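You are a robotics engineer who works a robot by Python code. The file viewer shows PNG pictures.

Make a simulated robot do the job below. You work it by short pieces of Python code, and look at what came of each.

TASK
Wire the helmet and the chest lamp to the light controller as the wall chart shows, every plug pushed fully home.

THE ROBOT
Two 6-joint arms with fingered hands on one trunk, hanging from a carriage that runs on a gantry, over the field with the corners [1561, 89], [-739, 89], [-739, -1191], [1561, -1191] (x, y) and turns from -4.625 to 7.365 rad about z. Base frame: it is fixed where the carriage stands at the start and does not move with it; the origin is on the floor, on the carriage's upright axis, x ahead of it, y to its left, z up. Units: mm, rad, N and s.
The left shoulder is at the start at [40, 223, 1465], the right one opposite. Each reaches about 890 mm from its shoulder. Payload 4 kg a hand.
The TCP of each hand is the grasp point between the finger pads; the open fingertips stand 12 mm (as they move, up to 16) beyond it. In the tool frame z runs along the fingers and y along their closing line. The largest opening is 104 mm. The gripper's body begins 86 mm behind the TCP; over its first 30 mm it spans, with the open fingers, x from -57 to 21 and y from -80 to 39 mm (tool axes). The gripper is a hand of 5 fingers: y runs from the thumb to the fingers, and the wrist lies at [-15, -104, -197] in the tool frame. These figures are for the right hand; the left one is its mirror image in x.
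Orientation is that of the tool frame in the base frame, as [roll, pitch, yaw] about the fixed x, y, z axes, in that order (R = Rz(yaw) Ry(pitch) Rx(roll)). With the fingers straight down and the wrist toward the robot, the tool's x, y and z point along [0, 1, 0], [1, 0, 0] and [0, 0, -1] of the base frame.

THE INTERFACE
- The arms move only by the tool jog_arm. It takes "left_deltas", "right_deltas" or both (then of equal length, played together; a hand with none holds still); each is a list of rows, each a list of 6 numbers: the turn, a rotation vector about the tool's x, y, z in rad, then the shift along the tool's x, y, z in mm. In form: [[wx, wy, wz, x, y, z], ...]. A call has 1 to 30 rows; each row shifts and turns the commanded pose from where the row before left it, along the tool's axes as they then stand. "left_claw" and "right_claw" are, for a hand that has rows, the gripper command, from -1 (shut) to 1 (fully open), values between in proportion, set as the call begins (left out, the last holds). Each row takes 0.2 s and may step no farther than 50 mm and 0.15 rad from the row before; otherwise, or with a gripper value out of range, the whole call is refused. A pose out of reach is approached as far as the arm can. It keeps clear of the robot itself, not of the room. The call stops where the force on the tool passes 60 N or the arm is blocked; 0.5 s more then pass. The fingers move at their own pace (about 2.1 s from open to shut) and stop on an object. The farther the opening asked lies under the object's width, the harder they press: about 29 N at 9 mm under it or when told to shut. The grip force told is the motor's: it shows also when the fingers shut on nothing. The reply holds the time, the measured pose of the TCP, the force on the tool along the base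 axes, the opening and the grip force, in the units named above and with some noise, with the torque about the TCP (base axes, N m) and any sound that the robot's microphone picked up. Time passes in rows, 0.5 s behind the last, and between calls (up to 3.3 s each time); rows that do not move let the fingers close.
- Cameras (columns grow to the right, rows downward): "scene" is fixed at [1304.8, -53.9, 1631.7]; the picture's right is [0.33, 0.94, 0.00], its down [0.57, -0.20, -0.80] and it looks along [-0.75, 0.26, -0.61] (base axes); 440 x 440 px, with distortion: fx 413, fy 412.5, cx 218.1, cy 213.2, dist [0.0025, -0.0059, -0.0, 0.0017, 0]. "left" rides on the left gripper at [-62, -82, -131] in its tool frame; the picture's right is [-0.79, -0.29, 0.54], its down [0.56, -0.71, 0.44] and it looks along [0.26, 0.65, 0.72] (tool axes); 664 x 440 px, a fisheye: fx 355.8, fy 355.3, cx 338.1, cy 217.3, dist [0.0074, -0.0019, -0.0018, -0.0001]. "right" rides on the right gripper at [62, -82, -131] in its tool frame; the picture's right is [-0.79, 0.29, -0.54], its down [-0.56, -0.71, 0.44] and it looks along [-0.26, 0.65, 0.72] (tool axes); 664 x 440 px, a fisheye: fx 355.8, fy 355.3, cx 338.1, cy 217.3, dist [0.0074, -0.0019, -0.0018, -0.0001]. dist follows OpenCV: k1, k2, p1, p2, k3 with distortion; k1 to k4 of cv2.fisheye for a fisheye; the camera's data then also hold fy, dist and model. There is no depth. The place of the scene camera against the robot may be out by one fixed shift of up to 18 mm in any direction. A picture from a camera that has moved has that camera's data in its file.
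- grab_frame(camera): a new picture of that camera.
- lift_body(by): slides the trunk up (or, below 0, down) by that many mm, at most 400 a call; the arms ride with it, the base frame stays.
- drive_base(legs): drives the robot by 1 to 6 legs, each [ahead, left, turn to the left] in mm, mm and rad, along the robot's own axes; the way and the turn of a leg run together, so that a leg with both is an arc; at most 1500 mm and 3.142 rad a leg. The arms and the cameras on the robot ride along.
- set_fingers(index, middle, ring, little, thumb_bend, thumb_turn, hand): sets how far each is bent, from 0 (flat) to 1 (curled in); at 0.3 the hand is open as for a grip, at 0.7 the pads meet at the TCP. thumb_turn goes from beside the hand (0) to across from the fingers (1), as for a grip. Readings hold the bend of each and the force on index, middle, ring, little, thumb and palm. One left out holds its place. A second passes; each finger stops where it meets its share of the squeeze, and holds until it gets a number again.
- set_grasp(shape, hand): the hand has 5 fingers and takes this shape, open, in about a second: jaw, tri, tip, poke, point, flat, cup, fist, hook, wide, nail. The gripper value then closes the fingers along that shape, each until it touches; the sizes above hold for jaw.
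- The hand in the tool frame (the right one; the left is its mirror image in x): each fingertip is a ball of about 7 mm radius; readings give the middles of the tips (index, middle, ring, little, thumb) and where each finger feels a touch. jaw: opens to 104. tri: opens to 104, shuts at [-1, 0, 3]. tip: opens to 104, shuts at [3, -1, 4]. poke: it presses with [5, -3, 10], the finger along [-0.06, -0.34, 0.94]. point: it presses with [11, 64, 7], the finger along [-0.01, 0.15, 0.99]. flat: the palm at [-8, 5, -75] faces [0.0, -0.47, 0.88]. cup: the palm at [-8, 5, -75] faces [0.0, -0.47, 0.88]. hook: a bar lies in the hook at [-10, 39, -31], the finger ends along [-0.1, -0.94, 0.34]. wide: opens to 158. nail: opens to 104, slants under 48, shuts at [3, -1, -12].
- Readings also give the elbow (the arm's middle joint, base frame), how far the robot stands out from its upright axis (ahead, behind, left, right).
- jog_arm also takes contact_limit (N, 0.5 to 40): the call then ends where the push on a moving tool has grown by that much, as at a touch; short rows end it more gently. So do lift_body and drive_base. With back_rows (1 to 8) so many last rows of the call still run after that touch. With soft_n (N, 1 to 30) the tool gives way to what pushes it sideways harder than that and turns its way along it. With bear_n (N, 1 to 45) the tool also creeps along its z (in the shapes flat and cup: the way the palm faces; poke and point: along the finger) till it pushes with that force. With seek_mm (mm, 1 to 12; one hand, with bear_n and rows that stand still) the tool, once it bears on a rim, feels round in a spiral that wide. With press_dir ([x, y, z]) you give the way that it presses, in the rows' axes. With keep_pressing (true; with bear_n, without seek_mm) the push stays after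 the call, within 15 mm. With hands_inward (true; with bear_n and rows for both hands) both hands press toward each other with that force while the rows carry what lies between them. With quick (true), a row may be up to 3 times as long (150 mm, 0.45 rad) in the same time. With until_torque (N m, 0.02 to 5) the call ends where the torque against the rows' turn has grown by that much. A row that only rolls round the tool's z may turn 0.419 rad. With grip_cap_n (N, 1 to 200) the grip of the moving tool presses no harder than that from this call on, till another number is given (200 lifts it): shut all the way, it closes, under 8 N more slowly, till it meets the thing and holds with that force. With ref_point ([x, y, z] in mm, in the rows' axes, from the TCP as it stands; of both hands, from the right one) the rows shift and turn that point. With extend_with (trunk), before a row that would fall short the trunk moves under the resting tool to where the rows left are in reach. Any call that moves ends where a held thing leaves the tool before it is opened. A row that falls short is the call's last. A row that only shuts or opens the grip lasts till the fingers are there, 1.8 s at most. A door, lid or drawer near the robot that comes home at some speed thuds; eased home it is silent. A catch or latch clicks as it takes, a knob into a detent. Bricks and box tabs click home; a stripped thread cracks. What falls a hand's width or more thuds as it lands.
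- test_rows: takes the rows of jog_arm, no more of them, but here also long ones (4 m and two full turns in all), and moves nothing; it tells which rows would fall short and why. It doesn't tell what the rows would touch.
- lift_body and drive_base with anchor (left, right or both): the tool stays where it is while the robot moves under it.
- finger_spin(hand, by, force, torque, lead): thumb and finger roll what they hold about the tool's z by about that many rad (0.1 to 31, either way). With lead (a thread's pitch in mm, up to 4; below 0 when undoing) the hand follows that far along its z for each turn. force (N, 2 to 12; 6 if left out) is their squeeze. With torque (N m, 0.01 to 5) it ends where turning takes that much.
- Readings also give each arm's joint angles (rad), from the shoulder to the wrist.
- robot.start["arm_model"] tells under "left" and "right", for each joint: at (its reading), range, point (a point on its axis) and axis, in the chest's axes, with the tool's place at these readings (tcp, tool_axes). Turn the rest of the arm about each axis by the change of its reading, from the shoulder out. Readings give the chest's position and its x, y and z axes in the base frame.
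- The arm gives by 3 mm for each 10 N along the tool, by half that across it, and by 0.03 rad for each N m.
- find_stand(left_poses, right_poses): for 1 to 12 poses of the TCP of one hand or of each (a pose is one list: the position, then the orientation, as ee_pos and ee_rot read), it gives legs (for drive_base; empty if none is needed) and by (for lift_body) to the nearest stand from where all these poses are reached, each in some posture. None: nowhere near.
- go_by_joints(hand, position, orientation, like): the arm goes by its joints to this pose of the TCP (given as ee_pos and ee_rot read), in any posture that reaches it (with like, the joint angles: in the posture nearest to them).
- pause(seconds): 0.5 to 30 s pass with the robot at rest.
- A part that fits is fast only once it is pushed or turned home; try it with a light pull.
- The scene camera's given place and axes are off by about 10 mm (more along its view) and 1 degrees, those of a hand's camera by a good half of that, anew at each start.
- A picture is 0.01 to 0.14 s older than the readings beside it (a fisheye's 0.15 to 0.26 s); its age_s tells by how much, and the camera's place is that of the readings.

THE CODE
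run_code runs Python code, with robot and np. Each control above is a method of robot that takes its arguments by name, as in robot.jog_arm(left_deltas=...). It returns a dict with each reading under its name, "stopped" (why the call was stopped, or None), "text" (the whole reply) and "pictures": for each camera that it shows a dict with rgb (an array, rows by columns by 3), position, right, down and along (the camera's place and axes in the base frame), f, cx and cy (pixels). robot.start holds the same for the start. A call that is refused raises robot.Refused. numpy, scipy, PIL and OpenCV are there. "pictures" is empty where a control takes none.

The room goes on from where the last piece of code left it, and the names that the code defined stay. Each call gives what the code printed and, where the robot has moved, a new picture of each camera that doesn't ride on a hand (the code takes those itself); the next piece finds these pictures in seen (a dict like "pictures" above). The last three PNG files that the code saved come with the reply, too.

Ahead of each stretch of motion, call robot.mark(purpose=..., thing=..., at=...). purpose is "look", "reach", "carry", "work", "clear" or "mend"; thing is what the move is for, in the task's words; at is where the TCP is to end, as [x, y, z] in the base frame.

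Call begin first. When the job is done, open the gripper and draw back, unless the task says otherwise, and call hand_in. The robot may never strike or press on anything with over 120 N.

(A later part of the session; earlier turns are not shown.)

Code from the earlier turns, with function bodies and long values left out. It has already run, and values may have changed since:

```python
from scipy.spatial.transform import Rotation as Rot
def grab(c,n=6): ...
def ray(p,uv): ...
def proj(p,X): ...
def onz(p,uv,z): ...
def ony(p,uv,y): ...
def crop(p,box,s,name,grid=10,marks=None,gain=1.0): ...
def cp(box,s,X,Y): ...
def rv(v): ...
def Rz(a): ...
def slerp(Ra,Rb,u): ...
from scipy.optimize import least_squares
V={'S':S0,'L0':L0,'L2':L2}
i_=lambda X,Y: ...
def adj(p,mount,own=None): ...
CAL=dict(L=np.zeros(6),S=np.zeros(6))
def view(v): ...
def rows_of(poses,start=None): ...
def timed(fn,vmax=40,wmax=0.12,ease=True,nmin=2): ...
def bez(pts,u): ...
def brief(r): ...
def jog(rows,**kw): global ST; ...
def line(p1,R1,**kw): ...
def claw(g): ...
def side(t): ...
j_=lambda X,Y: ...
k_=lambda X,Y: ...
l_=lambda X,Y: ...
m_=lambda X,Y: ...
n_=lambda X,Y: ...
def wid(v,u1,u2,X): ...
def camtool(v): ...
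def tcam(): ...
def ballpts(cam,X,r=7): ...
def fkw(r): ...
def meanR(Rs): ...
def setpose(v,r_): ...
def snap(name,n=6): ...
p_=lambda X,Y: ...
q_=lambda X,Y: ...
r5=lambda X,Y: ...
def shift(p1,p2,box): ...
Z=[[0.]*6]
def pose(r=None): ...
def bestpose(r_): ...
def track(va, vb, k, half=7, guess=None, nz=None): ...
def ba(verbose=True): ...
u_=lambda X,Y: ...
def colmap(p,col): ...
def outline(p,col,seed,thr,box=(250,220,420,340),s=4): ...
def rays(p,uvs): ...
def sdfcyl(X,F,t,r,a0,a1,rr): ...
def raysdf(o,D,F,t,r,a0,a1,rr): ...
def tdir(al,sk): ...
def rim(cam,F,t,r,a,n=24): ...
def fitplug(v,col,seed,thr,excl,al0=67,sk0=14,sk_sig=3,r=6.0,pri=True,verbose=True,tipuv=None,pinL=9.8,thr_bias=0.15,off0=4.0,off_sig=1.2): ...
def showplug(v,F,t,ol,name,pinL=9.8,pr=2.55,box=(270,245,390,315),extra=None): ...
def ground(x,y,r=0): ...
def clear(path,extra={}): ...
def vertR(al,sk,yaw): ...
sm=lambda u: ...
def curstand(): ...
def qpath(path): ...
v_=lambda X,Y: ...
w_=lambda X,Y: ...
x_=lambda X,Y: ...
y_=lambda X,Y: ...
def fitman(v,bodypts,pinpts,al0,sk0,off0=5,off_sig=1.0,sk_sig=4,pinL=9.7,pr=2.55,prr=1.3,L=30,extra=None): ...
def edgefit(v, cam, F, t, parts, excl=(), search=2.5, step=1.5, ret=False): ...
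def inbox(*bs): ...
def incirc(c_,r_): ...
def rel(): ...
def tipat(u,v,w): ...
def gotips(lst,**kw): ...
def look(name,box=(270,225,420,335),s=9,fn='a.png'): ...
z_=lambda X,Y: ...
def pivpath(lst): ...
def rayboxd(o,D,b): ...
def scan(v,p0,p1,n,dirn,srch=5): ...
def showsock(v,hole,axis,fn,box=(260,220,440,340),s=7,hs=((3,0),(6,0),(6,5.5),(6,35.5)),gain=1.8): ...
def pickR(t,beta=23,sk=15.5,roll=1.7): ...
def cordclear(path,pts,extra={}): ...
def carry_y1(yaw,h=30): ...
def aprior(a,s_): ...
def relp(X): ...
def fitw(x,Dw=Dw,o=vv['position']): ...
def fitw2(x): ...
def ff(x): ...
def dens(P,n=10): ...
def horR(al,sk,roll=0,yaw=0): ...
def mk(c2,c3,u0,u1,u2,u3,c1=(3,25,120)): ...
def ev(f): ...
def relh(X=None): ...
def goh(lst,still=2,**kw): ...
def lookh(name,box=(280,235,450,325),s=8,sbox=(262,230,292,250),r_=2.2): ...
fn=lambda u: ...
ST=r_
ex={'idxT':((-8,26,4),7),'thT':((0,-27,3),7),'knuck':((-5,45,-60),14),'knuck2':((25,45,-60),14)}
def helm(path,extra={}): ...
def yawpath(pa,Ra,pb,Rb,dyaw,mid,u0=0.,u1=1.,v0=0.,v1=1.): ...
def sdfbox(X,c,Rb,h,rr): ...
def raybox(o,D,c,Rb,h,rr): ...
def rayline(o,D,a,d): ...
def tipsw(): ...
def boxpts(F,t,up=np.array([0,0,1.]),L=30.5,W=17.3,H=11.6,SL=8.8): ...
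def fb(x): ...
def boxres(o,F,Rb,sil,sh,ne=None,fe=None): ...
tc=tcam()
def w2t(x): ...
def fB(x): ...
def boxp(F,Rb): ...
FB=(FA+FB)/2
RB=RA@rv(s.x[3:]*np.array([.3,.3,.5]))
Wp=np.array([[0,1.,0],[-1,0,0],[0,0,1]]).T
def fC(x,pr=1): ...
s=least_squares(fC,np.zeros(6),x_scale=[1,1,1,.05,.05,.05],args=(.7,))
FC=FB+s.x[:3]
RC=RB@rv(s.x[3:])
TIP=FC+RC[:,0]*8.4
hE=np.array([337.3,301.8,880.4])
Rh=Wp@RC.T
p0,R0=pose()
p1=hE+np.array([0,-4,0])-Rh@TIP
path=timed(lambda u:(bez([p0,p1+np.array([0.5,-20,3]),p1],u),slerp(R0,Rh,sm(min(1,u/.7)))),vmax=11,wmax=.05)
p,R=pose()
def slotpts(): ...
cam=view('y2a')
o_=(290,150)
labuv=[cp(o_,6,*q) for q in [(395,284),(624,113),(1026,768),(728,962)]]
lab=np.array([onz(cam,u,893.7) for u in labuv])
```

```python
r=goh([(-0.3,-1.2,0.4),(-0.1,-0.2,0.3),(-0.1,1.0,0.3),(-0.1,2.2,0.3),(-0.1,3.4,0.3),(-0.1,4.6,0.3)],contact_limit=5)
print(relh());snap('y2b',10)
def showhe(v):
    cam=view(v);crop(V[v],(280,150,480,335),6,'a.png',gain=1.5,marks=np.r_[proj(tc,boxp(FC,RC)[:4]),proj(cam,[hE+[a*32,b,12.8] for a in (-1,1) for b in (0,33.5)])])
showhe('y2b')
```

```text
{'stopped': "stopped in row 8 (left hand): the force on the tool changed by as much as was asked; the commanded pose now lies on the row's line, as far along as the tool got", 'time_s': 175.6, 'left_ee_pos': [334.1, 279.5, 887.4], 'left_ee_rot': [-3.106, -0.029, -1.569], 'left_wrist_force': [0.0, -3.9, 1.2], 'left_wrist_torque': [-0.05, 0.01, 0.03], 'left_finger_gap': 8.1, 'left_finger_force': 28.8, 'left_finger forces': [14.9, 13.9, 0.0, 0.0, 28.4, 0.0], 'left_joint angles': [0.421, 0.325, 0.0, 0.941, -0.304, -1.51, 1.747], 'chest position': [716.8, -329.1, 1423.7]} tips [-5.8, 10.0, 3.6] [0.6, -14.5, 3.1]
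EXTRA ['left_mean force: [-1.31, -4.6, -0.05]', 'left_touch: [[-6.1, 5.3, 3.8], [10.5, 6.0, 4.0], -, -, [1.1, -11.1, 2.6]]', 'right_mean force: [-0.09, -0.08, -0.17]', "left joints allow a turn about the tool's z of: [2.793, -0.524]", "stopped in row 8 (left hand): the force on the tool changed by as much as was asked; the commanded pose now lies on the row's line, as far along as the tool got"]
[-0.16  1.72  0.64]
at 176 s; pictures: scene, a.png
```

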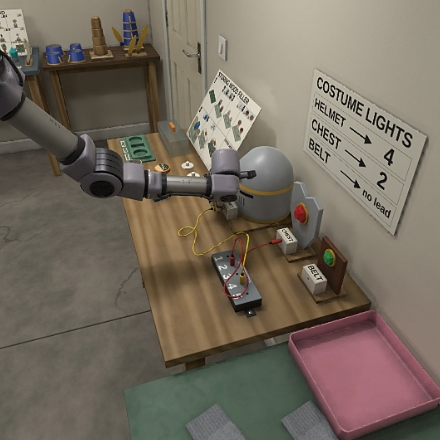

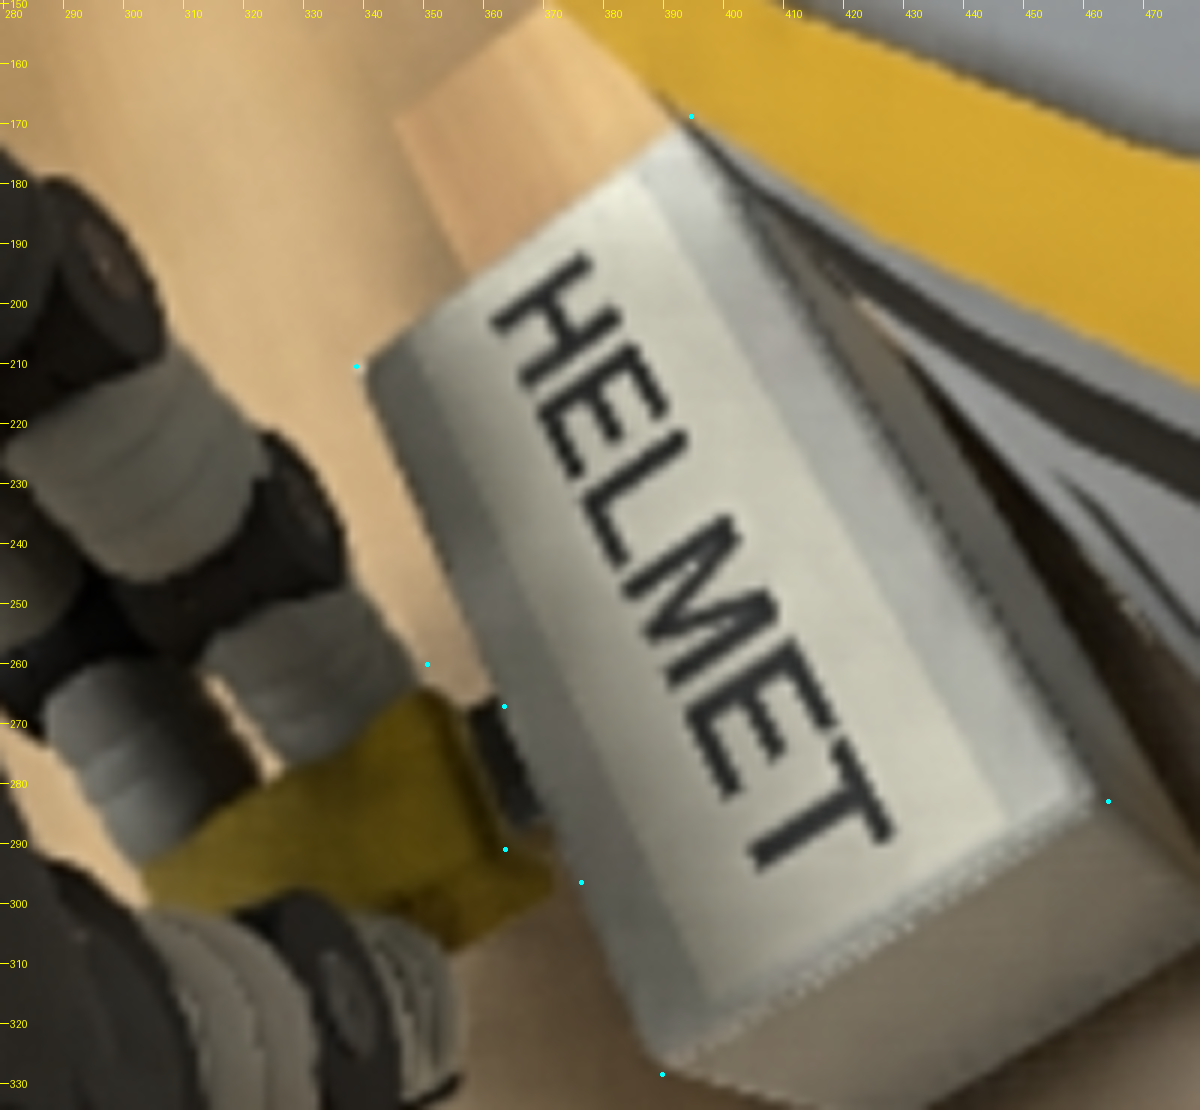

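```python
p0,R0=pose()
fw=(R0.T@np.array([0,1.,0])).tolist()
r=jog(Z*3,bear_n=10,seek_mm=3,press_dir=fw)
print(r['text'][-900:])
print(relh());snap('y2c',10);showhe('y2c')
```

```text
{'stopped': None, 'time_s': 192.6, 'left_ee_pos': [334.0, 279.8, 885.8], 'left_ee_rot': [-3.109, -0.03, -1.571], 'left_wrist_force': [0.1, -5.9, 4.0], 'left_wrist_torque': [0.06, 0.01, 0.01], 'left_finger_gap': 6.8, 'left_finger_force': 29.0, 'left_finger forces': [17.1, 12.7, 0.0, 0.0, 29.5, 0.0], 'left_joint angles': [0.424, 0.321, 0.0, 0.929, -0.311, -1.501, 1.752], 'chest position': [716.7, -329.3, 1423.8]} tips [-5.8, 10.0, 3.6] [-0.5, -15.1, 1.6]
EXTRA ['left_mean force: [0.04, -4.99, 0.42]', 'left_touch: [[-6.8, 6.2, 3.2], [10.4, 6.6, 4.3], -, -, [0.3, -11.3, 3.8]]', 'right_mean force: [0.04, -0.07, 0.05]', "left joints allow a turn about the tool's z of: [2.793, -0.524]", 'the left tool went since the first touch: [0.7, -0.4, -2.3]']
[3.141, 0.001, 2.84]
right_wrist_force: [-0.2, 0.0, 0.2]
right_mean force: [0.04, -0.07, 0.05]
right_wrist_torque: [-0.01, 0.0, -0.02]
right_finger_gap: 103.6
right_finger_force: 0.0
right_shape: jaw
right_bend: [0.3, 0.3, 0.3, 0.3, 0.3, 0.98]
right_finger forces: [0.0, 0.0, 0.0, 0.0, 0.0, 0.0]
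right_fingertips: [[11.5, 57.9, 2.8], [-9.0, 59.3, 4.0], [-31.2, 58.7, 0.8], [-54.2, 55.6, -18.0], [0.4, -59.5, 2.6]]
right_joint angles: [0.377, 0.384, 0.0, 1.454, 0.4, -1.194, -0.047]
right_elbow: [1107.3, -258.1, 1138.4]
left joints allow a turn about the tool's z of: [2.793, -0.524]
the left tool went since the first touch: [0.7, -0.4, -2.3]
trunk travel left (down, up): [-676.0, 124.0]
robot x, y, heading: [717.9, -327.4, 1.272]
stands out: [667.0, 94.0, 594.0, 487.0]
chest position: [716.7, -329.3, 1423.8]
chest axes: [[0.2974, 0.9547, -0.0006], [-0.9547, 0.2974, 0.0], [0.0002, 0.0006, 1.0]]
[ 0.08  1.87 -1.32]
at 193 s; pictures: scene, a.png
```

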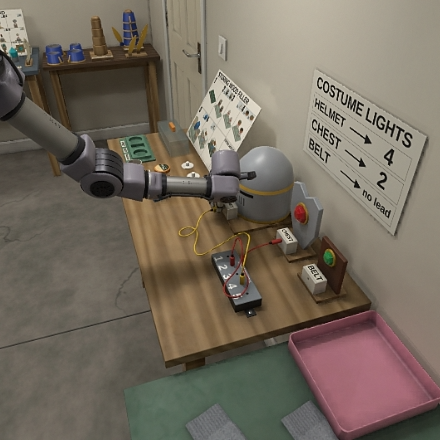

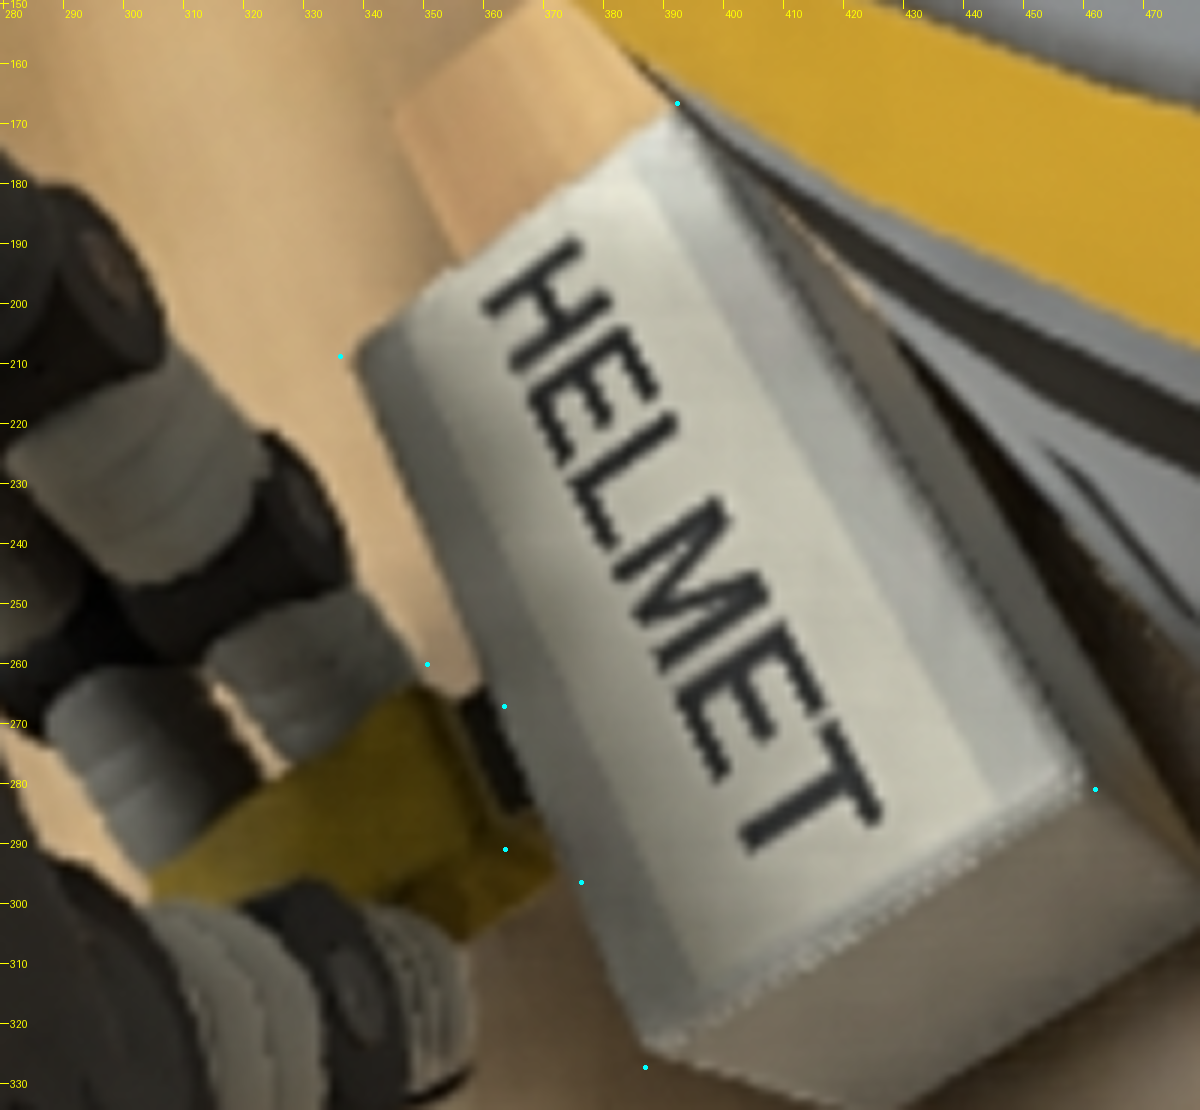

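```python
snap('y2c',30)
crop(V['y2c'],(295,245,395,320),13,'a.png',gain=2.6)
crop(V['y2b'],(295,245,395,320),13,'b.png',gain=2.6)
S13=adj(grab('scene',30),CAL['S']);crop(S13,(200,192,242,222),28,'c.png',gain=1.5,grid=2,marks=proj(S13,[[335.2,301,880.4]]))
```

```text
at 193 s; pictures: a.png, b.png, c.png
```

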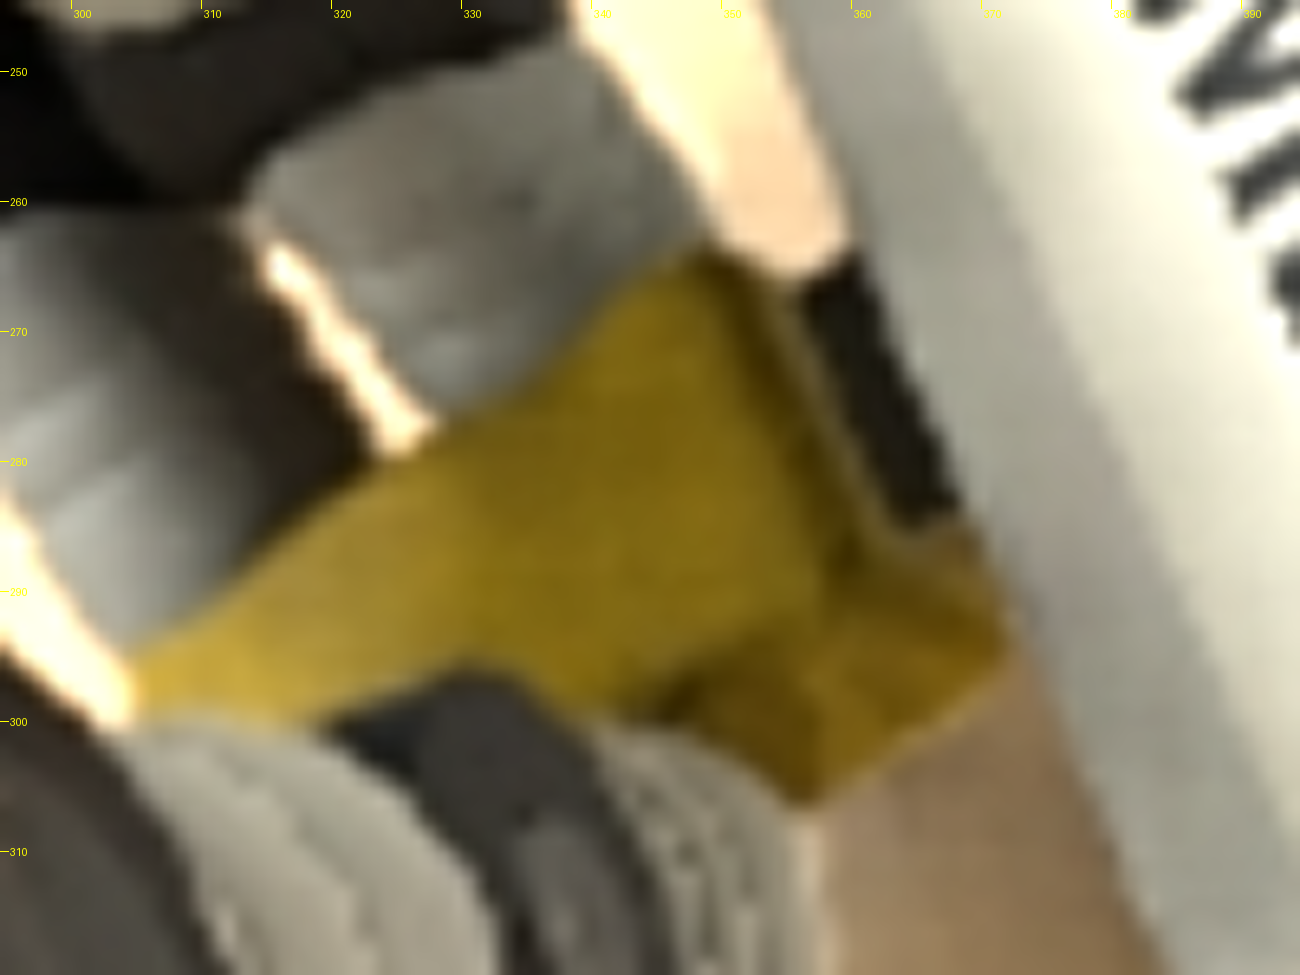

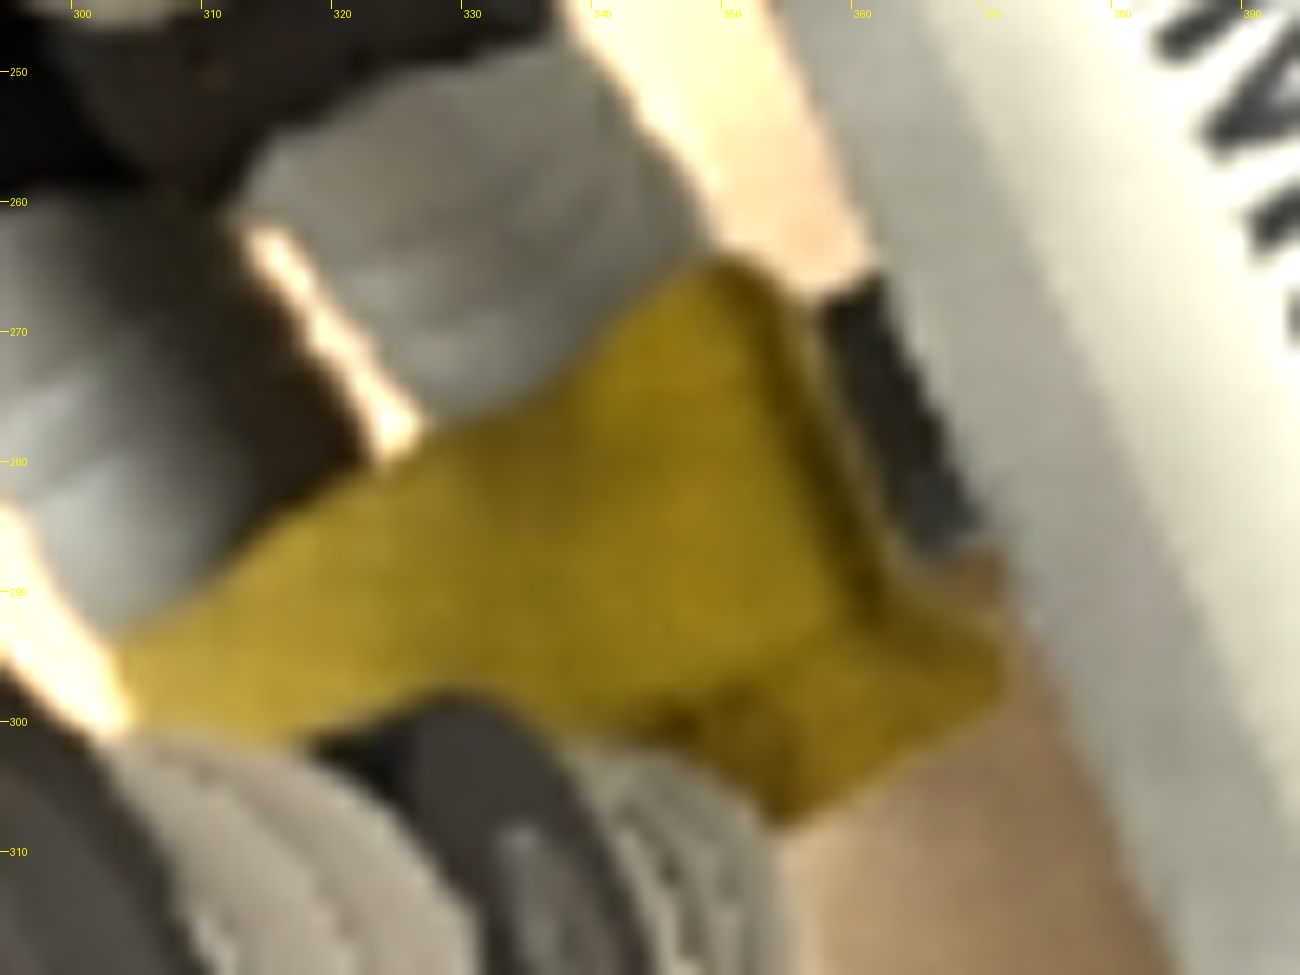

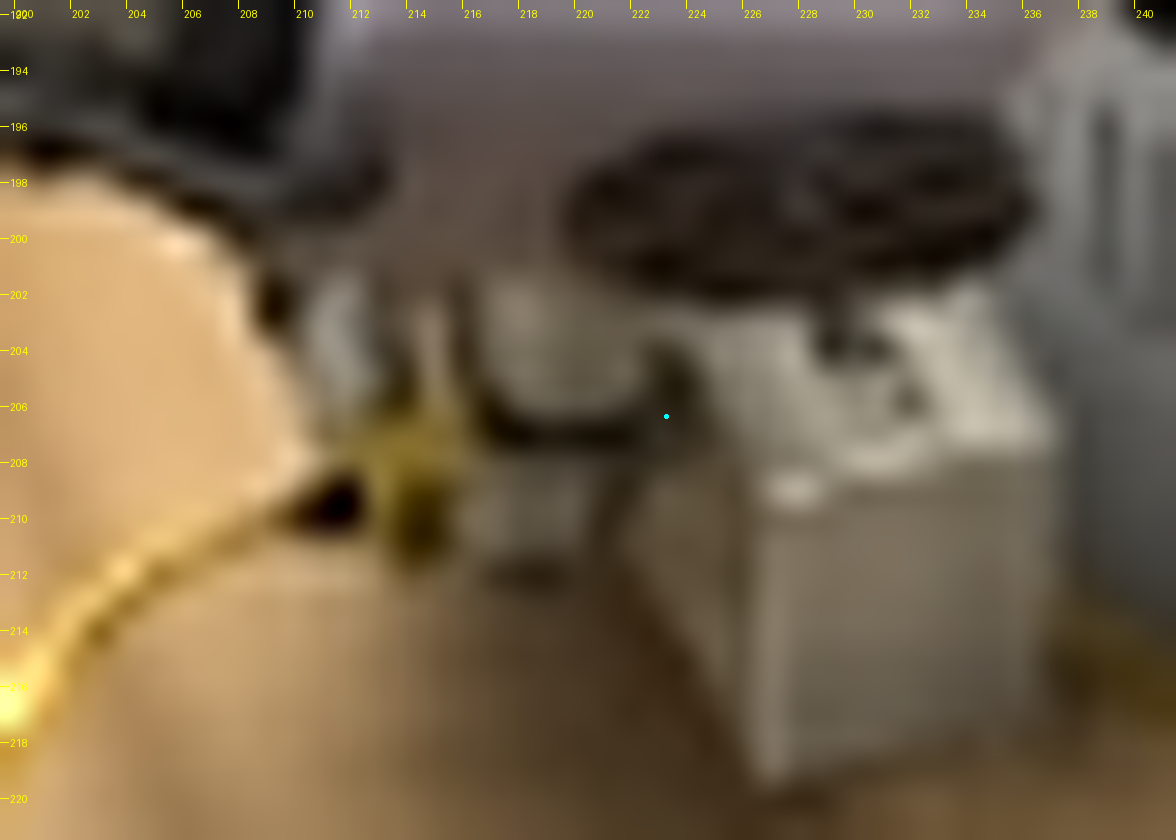

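```python
o_=(295,245)
for v,edge,junc,far,near,lab_ in (('y2c',[(775,0),(865,250),(965,515),(1025,650),(1175,965)],[(803,287),(845,400),(885,515)],(832,267),(930,524),[(405,318),(625,152),(1005,806),(706,1000)]),('y2b',[(778,0),(885,272),(985,535),(1045,680),(1188,965)],[(818,310),(862,425),(905,535)],(850,285),(960,545),[(410,335),(632,170),(1016,822),(715,1012)])):
    cam=view(v)
    lab=np.array([onz(cam,cp((280,150),6,*q),893.7) for q in lab_]);print(v,'label',lab.mean(0).round(2),lab.round(1)[:,:2].tolist())
    # face y from the silhouette of the rounded top edge (r=1.2)
    ys=[]
    for q in edge:
        o,d=ray(cam,cp(o_,13,*q));n=np.array([0,d[2],-d[1]]);n/=np.linalg.norm(n);n*=np.sign(n[1]);X=o+d*(892.5-o[2])/d[2];ys.append(X[1]+1.2/n[1]-1.2)
    print(' face y',np.round(ys,2))
    for dz in (-2,0,2):
        J=np.array([onz(cam,cp(o_,13,*q),882.65+dz) for q in junc]);xf=onz(cam,cp(o_,13,*far),882.4+dz)[0];xn=onz(cam,cp(o_,13,*near),882.4+dz)[0]
        print('  dz',dz,'gap',(np.mean(ys)-J[:,1]).round(2),'shell x',round(xf,1),round(xn,1),'centre-box',round((xf+xn)/2-lab.mean(0)[0]-.2,2))
```

```text
y2c label [336.56 318.94 893.7 ] [[306.2, 308.2], [306.1, 329.9], [366.7, 330.1], [367.2, 307.5]]
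 face y [302.72 302.13 301.69 301.76 302.2 ]
  dz -2 gap [7.31 7.5  7.79] shell x 330.1 341.2 centre-box -1.13
  dz 0 gap [6.51 6.7  6.98] shell x 331.3 342.2 centre-box 0.04
  dz 2 gap [5.71 5.9  6.17] shell x 332.6 343.3 centre-box 1.2
y2b label [336.54 318.29 893.7 ] [[306.0, 307.2], [306.1, 329.2], [366.9, 329.8], [367.2, 307.0]]
 face y [301.95 301.59 301.16 301.09 301.7 ]
  dz -2 gap [7.44 7.59 7.71] shell x 329.7 341.2 centre-box -1.25
  dz 0 gap [6.64 6.79 6.9 ] shell x 331.0 342.3 centre-box -0.12
  dz 2 gap [5.85 6.   6.1 ] shell x 332.2 343.3 centre-box 1.02
at 193 s; pictures: none, as the robot has not moved
```

```python
o_=(295,245)
obs={'y2c':([(180,622),(260,545),(350,476),(620,308),(680,256),(715,247),(760,270),(135,690),(850,785),(930,730),(1000,680)],[(832,267)],[(803,287),(845,400),(885,515)],[(930,524)]),
     'y2b':([(180,612),(260,535),(350,478),(620,320),(680,270),(730,256),(770,275),(125,690),(820,812),(900,765),(990,712)],[(850,285)],[(818,310),(862,425),(905,535)],[(960,545)])}
for v,(sil_,far_,jn_,nr_) in obs.items():
    p,R=V[v]['pose'];Ds=[rays(tc,[cp(o_,13,*q) for q in L_]) for L_ in (sil_,far_,jn_,nr_)];o=tc['position']
    def fD(x):
        F=FC+x[:3];Rb=RC@rv(x[3:]);t,sd,up=Rb.T;tipw=p+R@(F+t*7)
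        return np.r_[raybox(o,Ds[0],F-t*15.5,Rb,(15.5,8.6,5.9),1.66)/.25,raybox(o,Ds[1],F+t*3.2,Rb,(5.2,6,2.25),.8)/.3,rayline(o,Ds[2],F+up*2.25,sd)/.25,rayline(o,Ds[3],F-sd*5.8+up*2.05,t)/.3,x[:3]/1.5,x[3:]/0.1,(tipw[2]-880.4)/.7]
    s=least_squares(fD,np.zeros(6),x_scale=[1,1,1,.05,.05,.05]);C=np.sqrt(np.diag(np.linalg.inv(s.jac.T@s.jac)))
    FD=FC+s.x[:3];RD_=RC@rv(s.x[3:])
    print(v,s.x[:3],np.degrees(s.x[3:]),'sd',np.degrees(C[3:]),s.fun.round(1));print('   world roll,pitch,yaw',np.degrees(Rot.from_matrix(Wp.T@R@RD_).as_rotvec()),'tip',p+R@(FD+RD_[:,0]*8.4),(V[v]['tips'][[0,1,4]]-FD)@RD_)
```

```text
y2c [ 0.57  0.29 -0.22] [-5.97 -1.96  0.53] sd [2.44 1.   0.77] [-1.4  1.1  1.7 -1.5 -0.4 -1.9 -2.6 -0.5 -0.6 -0.9 -1.1  1.1 -1.3 -1.2 -0.7  0.7  0.4  0.2 -0.1 -1.  -0.3  0.1 -1.2]
   world roll,pitch,yaw [-5.53 -1.92  0.59] tip [336.59 303.1  879.6 ] [[ -8.73  11.8    3.99]
 [-25.63  11.73   4.55]
 [-14.14 -13.35   4.71]]
y2b [0.69 0.16 0.9 ] [ 0.26  0.26 -0.64] sd [2.6  1.08 0.76] [-1.7  1.5  1.3 -1.   0.2 -1.5 -2.  -0.2 -0.7 -0.5 -0.3  0.1 -1.2 -0.7 -0.4  0.9  0.5  0.1  0.6  0.   0.  -0.1 -0.4]
   world roll,pitch,yaw [ 0.53  0.31 -0.5 ] tip [336.7  302.81 880.12] [[ -8.96  12.15   3.46]
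 [-25.86  11.76   3.38]
 [-15.08 -12.37   5.2 ]]
at 193 s; pictures: none, as the robot has not moved
```

```python
p0,R0=pose();TIP=np.array([-23.2,-2.0,5.3]);T0=p0+R0@TIP;print(T0)
def about(T,R0,roll,pitch,d=(0,0,0)):
    R=Wp@rv(np.radians([roll,pitch,0]))@Wp.T@R0;return (T+np.array(d)-R@TIP,R)
path=[about(T0,R0,4.3*k,1.7*k,(0,0,0.6*k)) for k in (.35,.7,1)]
print(helm([(p+[0,8,0],R) for p,R in path],ex))
fw=(path[-1][1].T@np.array([0,1.,0])).tolist()
r=jog(rows_of(path)+Z*4,bear_n=16,press_dir=fw)
print(relh());snap('y2d',16);crop(V['y2d'],(295,245,395,320),13,'a.png',gain=2.6)
```

```text
[336.71 303.09 880.04]
{'cam': 15, 'thumbIP': 34, 'thumbB': 21, 'idxPIP': 29, 'idxDIP': 31, 'ring': 64, 'little': 71, 'littleM': 62, 'wrist': 60, 'cuff': 33, 'idxT': 33, 'thT': 40, 'knuck': 29, 'knuck2': 49}
{'stopped': None, 'time_s': 194.3, 'left_ee_pos': [333.1, 282.8, 884.4], 'left_ee_rot': [3.099, -0.067, -1.563], 'left_wrist_force': [-0.8, -14.5, 6.8], 'left_wrist_torque': [0.03, 0.03, 0.01], 'left_finger_gap': 6.7, 'left_finger_force': 28.7, 'left_finger forces': [16.5, 13.4, 0.0, 0.0, 29.4, 0.0], 'left_joint angles': [0.492, 0.291, 0.0, 0.798, -0.415, -1.487, 1.768], 'chest position': [716.1, -330.8, 1423.0]} tips [-5.8, 10.0, 3.6] [2.6, -15.4, 1.7]
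EXTRA ['left_mean force: [-1.34, -11.67, 4.51]', 'left_touch: [[-6.2, 5.8, 3.4], [10.9, 7.4, 4.4], -, -, [0.6, -10.8, 2.9]]', 'right_mean force: [-0.12, -0.06, 0.28]', "left joints allow a turn about the tool's z of: [2.793, -0.349]"]
[-1.72  4.11 -2.72]
at 194 s; pictures: scene, a.png
```

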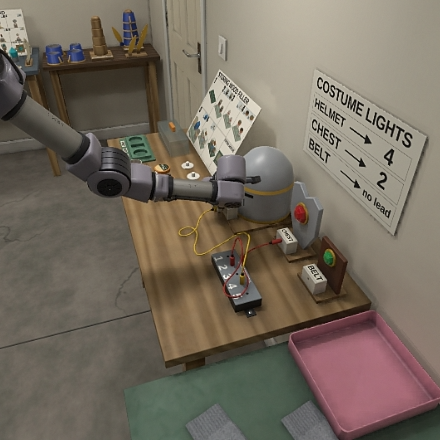

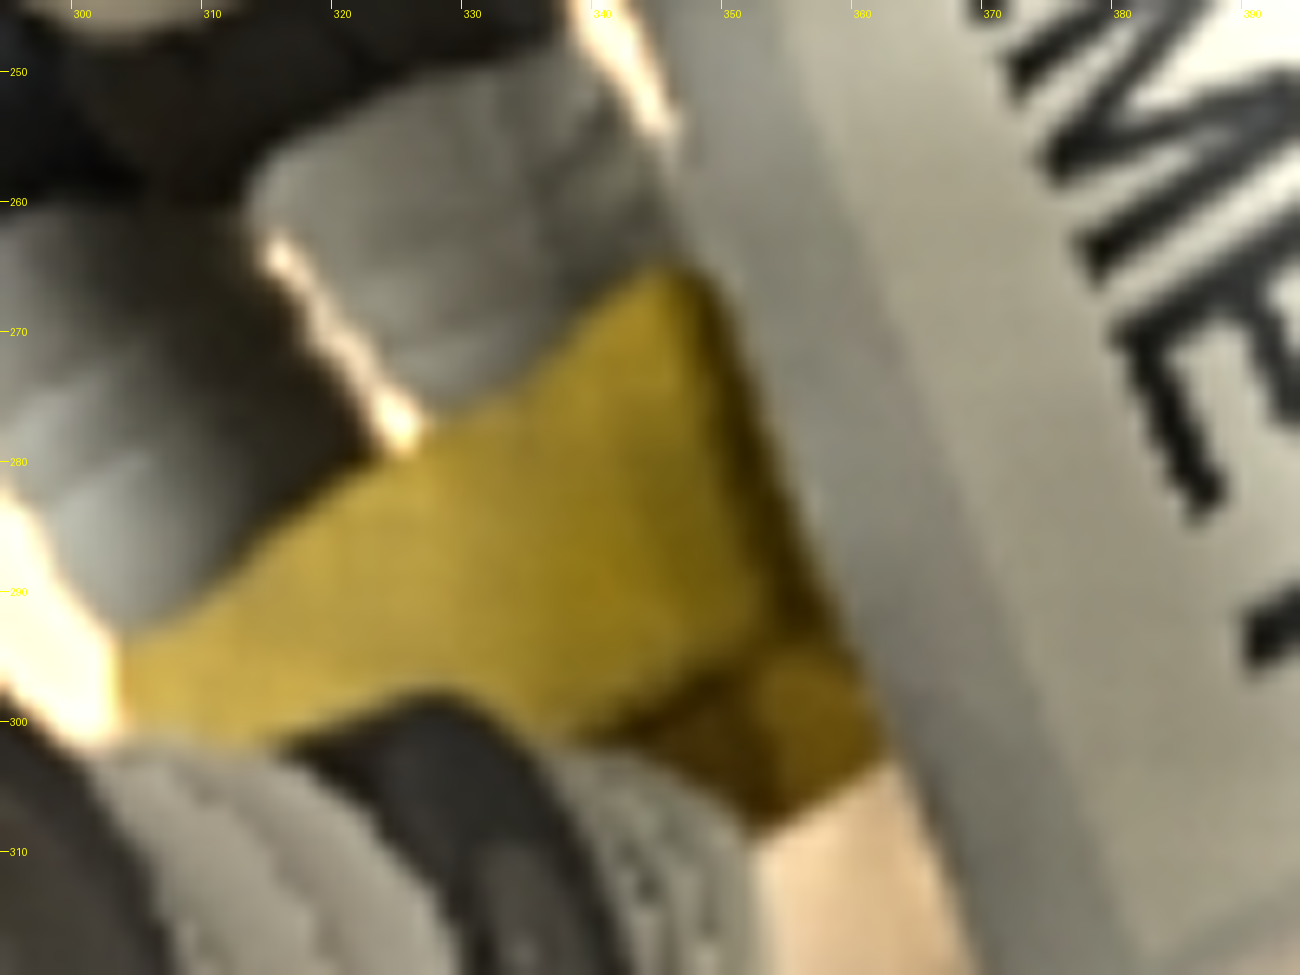

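```python
p0,R0=pose()
d=np.array([0.8,0,5.2])
fw=(R0.T@np.array([0,1.,0])).tolist()
r=jog(rows_of([(p0+d*k,R0) for k in (.45,.8,1)])+Z*4,bear_n=20,press_dir=fw)
print(relh());snap('y2e',16);crop(V['y2e'],(285,225,405,320),11,'a.png',gain=2.2)
```

```text
{'stopped': None, 'time_s': 196.0, 'left_ee_pos': [334.4, 287.1, 888.1], 'left_ee_rot': [3.098, -0.07, -1.56], 'left_wrist_force': [-3.3, -16.9, -0.5], 'left_wrist_torque': [0.04, 0.06, 0.11], 'left_finger_gap': 6.3, 'left_finger_force': 28.9, 'left_finger forces': [18.3, 14.8, 0.0, 0.0, 27.0, 0.0], 'left_joint angles': [0.52, 0.29, 0.0, 0.761, -0.422, -1.482, 1.768], 'chest position': [716.0, -331.3, 1422.9]} tips [-5.8, 10.0, 3.6] [2.6, -15.4, 1.7]
EXTRA ['left_mean force: [-2.63, -16.26, 1.38]', 'left_touch: [[-6.2, 6.9, 3.4], [10.6, 7.0, 4.5], -, -, [1.4, -9.6, 3.2]]', 'right_mean force: [0.01, -0.11, -0.07]', "left joints allow a turn about the tool's z of: [2.618, -0.349]", 'heard: snap']
[-1.18  8.32  0.19]
at 196 s; pictures: scene, a.png
```

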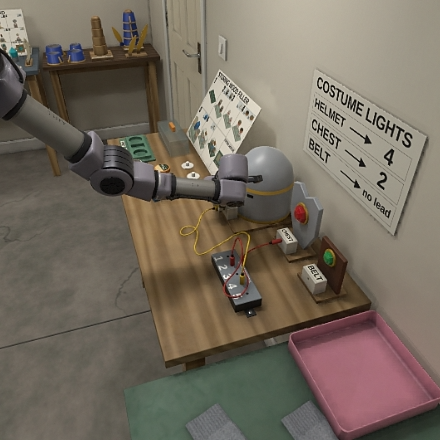

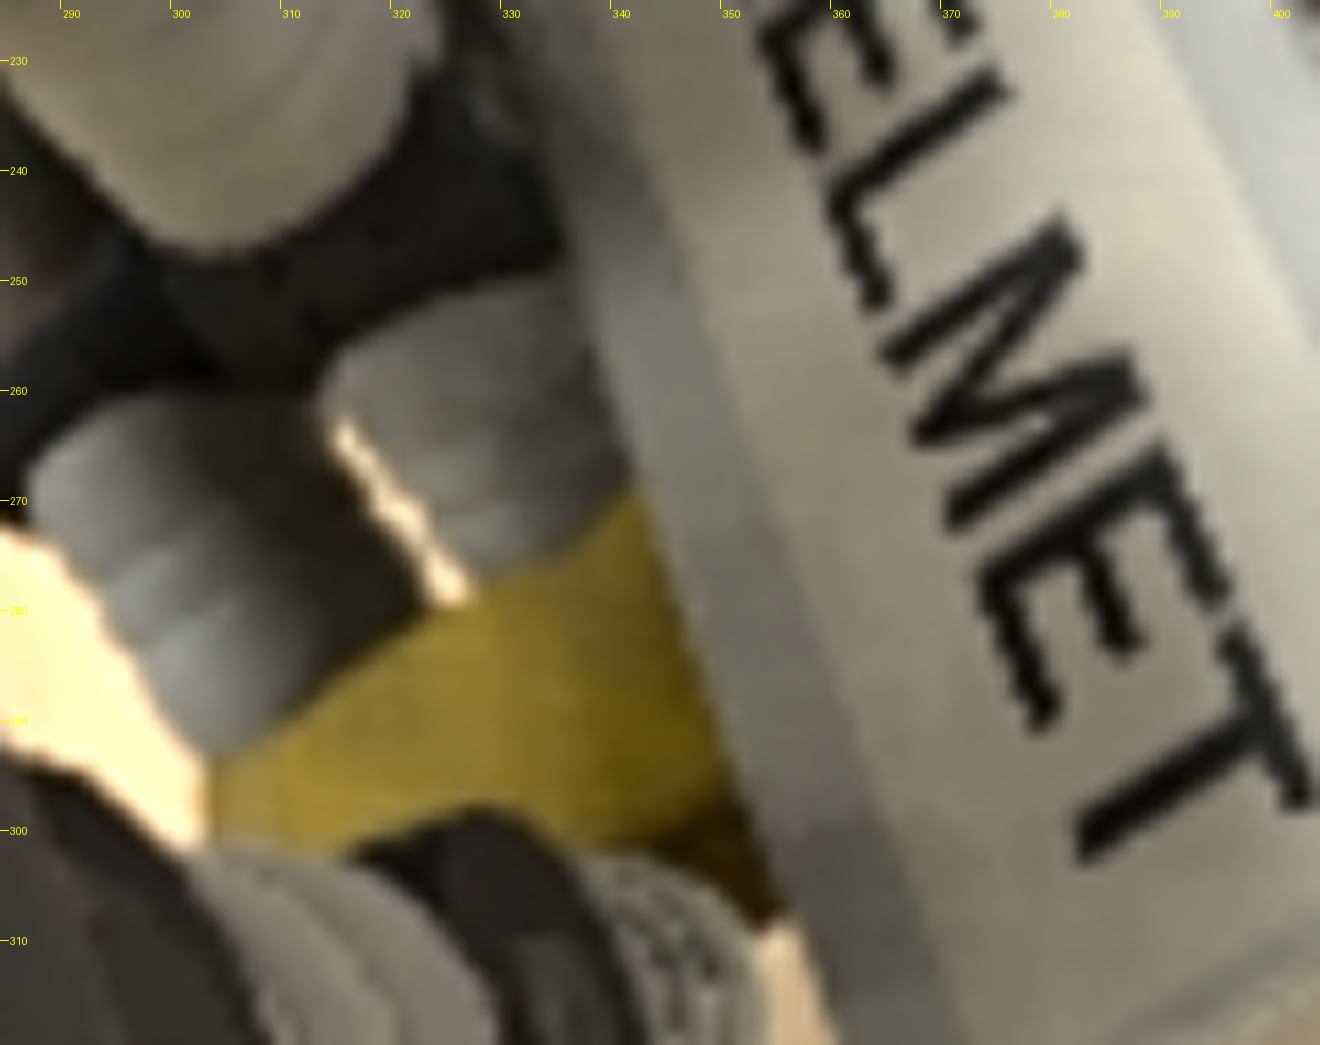

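```python
def facey(v,pts):
    cam=view(v);ys=[]
    for q in pts:
        o,d=ray(cam,q);n=np.array([0,d[2],-d[1]]);n/=np.linalg.norm(n);n*=np.sign(n[1]);X=o+d*(892.5-o[2])/d[2];ys.append(X[1]+1.2/n[1]-1.2)
    return np.array(ys)
for v,o_,s_,edge,rear in (('y2b',(295,245),13,[(778,0),(885,272),(985,535),(1045,680),(1188,965)],(125,690)),('y2c',(295,245),13,[(775,0),(865,250),(965,515),(1025,650),(1175,965)],(135,690)),('y2d',(295,245),13,[(645,20),(680,130),(895,760),(975,965)],(118,690)),('y2e',(285,225),11,[(560,225),(640,490),(715,720),(795,930),(838,1040)],(205,790))):
    fy=facey(v,[cp(o_,s_,*q) for q in edge]);Xr=onz(view(v),cp(o_,s_,*rear),885.7)
    print(v,fy.round(1),Xr.round(1),'rear to face',round(fy.mean()-Xr[1],2))
```

```text
y2b [301.9 301.6 301.2 301.1 301.7] [330.3 263.9 885.7] rear to face 37.57
y2c [302.7 302.1 301.7 301.8 302.2] [332.  265.8 885.7] rear to face 36.35
y2d [302.  301.8 301.4 301.6] [331.1 268.5 885.7] rear to face 33.19
y2e [300.7 300.3 300.2 300.5 300.8] [328.6 270.4 885.7] rear to face 30.15
at 196 s; pictures: none, as the robot has not moved
```

```python
p0,R0=pose()
d=np.array([-0.6,-3.0,-3.5])
bk=(R0.T@np.array([0,-1.,0])).tolist()
robot.mark(purpose='work',thing='yellow lead helmet plug: light pull to check it holds',at=(p0+d).round(0).tolist())
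r=jog(rows_of([(p0+d*k,R0) for k in (.5,1)])+Z*4,bear_n=3,press_dir=bk)
print(relh());snap('y2f',12);crop(V['y2f'],(285,225,405,320),11,'a.png',gain=2.2)
```

```text
{'stopped': None, 'time_s': 197.5, 'left_ee_pos': [336.6, 283.7, 887.8], 'left_ee_rot': [3.101, -0.05, -1.567], 'left_wrist_force': [-1.9, 5.3, -1.6], 'left_wrist_torque': [0.02, 0.0, 0.04], 'left_finger_gap': 6.4, 'left_finger_force': 29.1, 'left_finger forces': [16.5, 12.5, 0.0, 0.1, 27.2, 0.0], 'left_joint angles': [0.469, 0.291, 0.0, 0.841, -0.41, -1.496, 1.77], 'chest position': [718.0, -329.8, 1423.4]} tips [-6.1, 10.6, 5.1] [-0.6, -14.4, 1.6]
EXTRA ['left_mean force: [-2.43, 6.34, -2.79]', 'left_touch: [[-6.5, 7.1, 4.4], [9.8, 6.1, 4.0], -, -, [0.5, -9.6, 3.4]]', 'right_mean force: [-0.07, -0.17, -0.09]', "left joints allow a turn about the tool's z of: [2.793, -0.349]"]
[2.06 4.86 0.82]
at 198 s; pictures: scene, a.png
```

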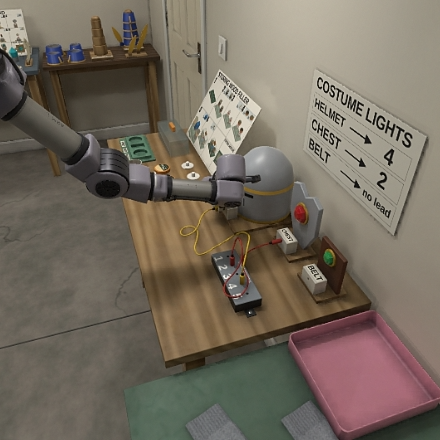

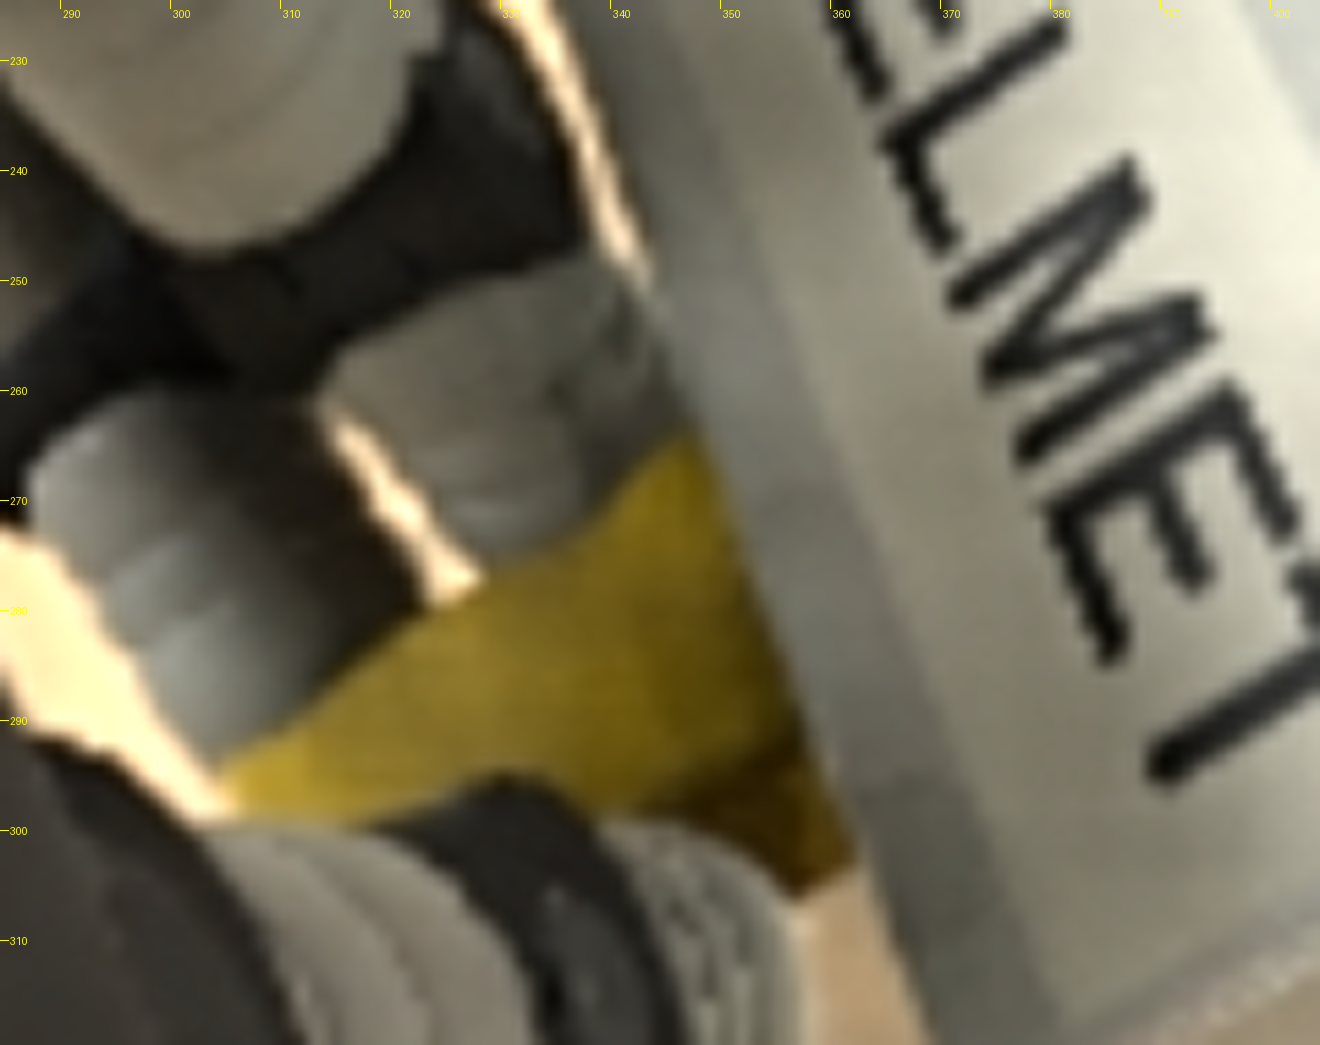

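```python
o_=(285,225)
fy=facey('y2f',[cp(o_,11,*q) for q in [(565,20),(650,270),(705,430),(800,700),(865,870),(938,1040)]]);Xr=onz(view('y2f'),cp(o_,11,228,790),885.7)
print(fy.round(1),Xr.round(1),'rear to face',round(fy.mean()-Xr[1],2))
o_=(285,225)
for v,pt_ in (('y2e',[(420,610),(795,925)]),('y2f',[(415,622),(850,870)])): print(v,[onz(view(v),cp(o_,11,*q),885.7).round(1) for q in pt_])
print(ST['text'][-400:])
```

```text
[300.4 300.2 300.  299.9 300.  300.4] [332.5 268.2 885.7] rear to face 31.92
y2e [array([327.2, 284.2, 885.7]), array([351. , 296.8, 885.7])]
y2f [array([330.6, 280.2, 885.7]), array([353.1, 296. , 885.7])]
.384, 0.0, 1.454, 0.4, -1.194, -0.047]
right_elbow: [1106.9, -256.6, 1139.2]
left joints allow a turn about the tool's z of: [2.793, -0.349]
trunk travel left (down, up): [-676.0, 124.0]
robot x, y, heading: [717.9, -327.4, 1.272]
stands out: [669.0, 94.0, 593.0, 487.0]
chest position: [718.0, -329.8, 1423.4]
chest axes: [[0.2975, 0.9547, 0.0005], [-0.9547, 0.2975, 0.0004], [0.0002, -0.0006, 1.0]]
at 198 s; pictures: none, as the robot has not moved
```

```python
p0,R0=pose()
d=np.array([-0.3,3.0,2.6])
fw=(R0.T@np.array([0,1.,0])).tolist()
robot.mark(purpose='work',thing='yellow lead helmet plug: press home',at=(p0+[0,3,0]).round(0).tolist())
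r=jog(rows_of([(p0+d*k,R0) for k in (.5,1)])+Z*4,bear_n=18,press_dir=fw)
print(relh());snap('y2g',12);crop(V['y2g'],(285,225,405,320),11,'a.png',gain=2.2)
```

```text
{'stopped': None, 'time_s': 199.1, 'left_ee_pos': [333.5, 288.5, 886.8], 'left_ee_rot': [3.098, -0.069, -1.557], 'left_wrist_force': [-2.1, -16.9, 3.3], 'left_wrist_torque': [0.06, 0.08, 0.11], 'left_finger_gap': 6.5, 'left_finger_force': 29.0, 'left_finger forces': [20.5, 14.7, 0.1, 0.0, 28.6, 0.0], 'left_joint angles': [0.52, 0.291, 0.0, 0.759, -0.422, -1.48, 1.77], 'chest position': [715.6, -331.7, 1423.2]} tips [-5.6, 9.9, 3.7] [3.2, -14.5, 2.0]
EXTRA ['left_mean force: [-1.65, -17.35, 3.48]', 'left_touch: [[-6.3, 6.2, 3.1], [10.2, 6.9, 4.8], -, -, [3.2, -10.3, 2.6]]', 'right_mean force: [-0.2, -0.05, -0.15]', "left joints allow a turn about the tool's z of: [2.618, -0.349]"]
[-2.34  8.9  -0.36]
at 199 s; pictures: scene, a.png
```

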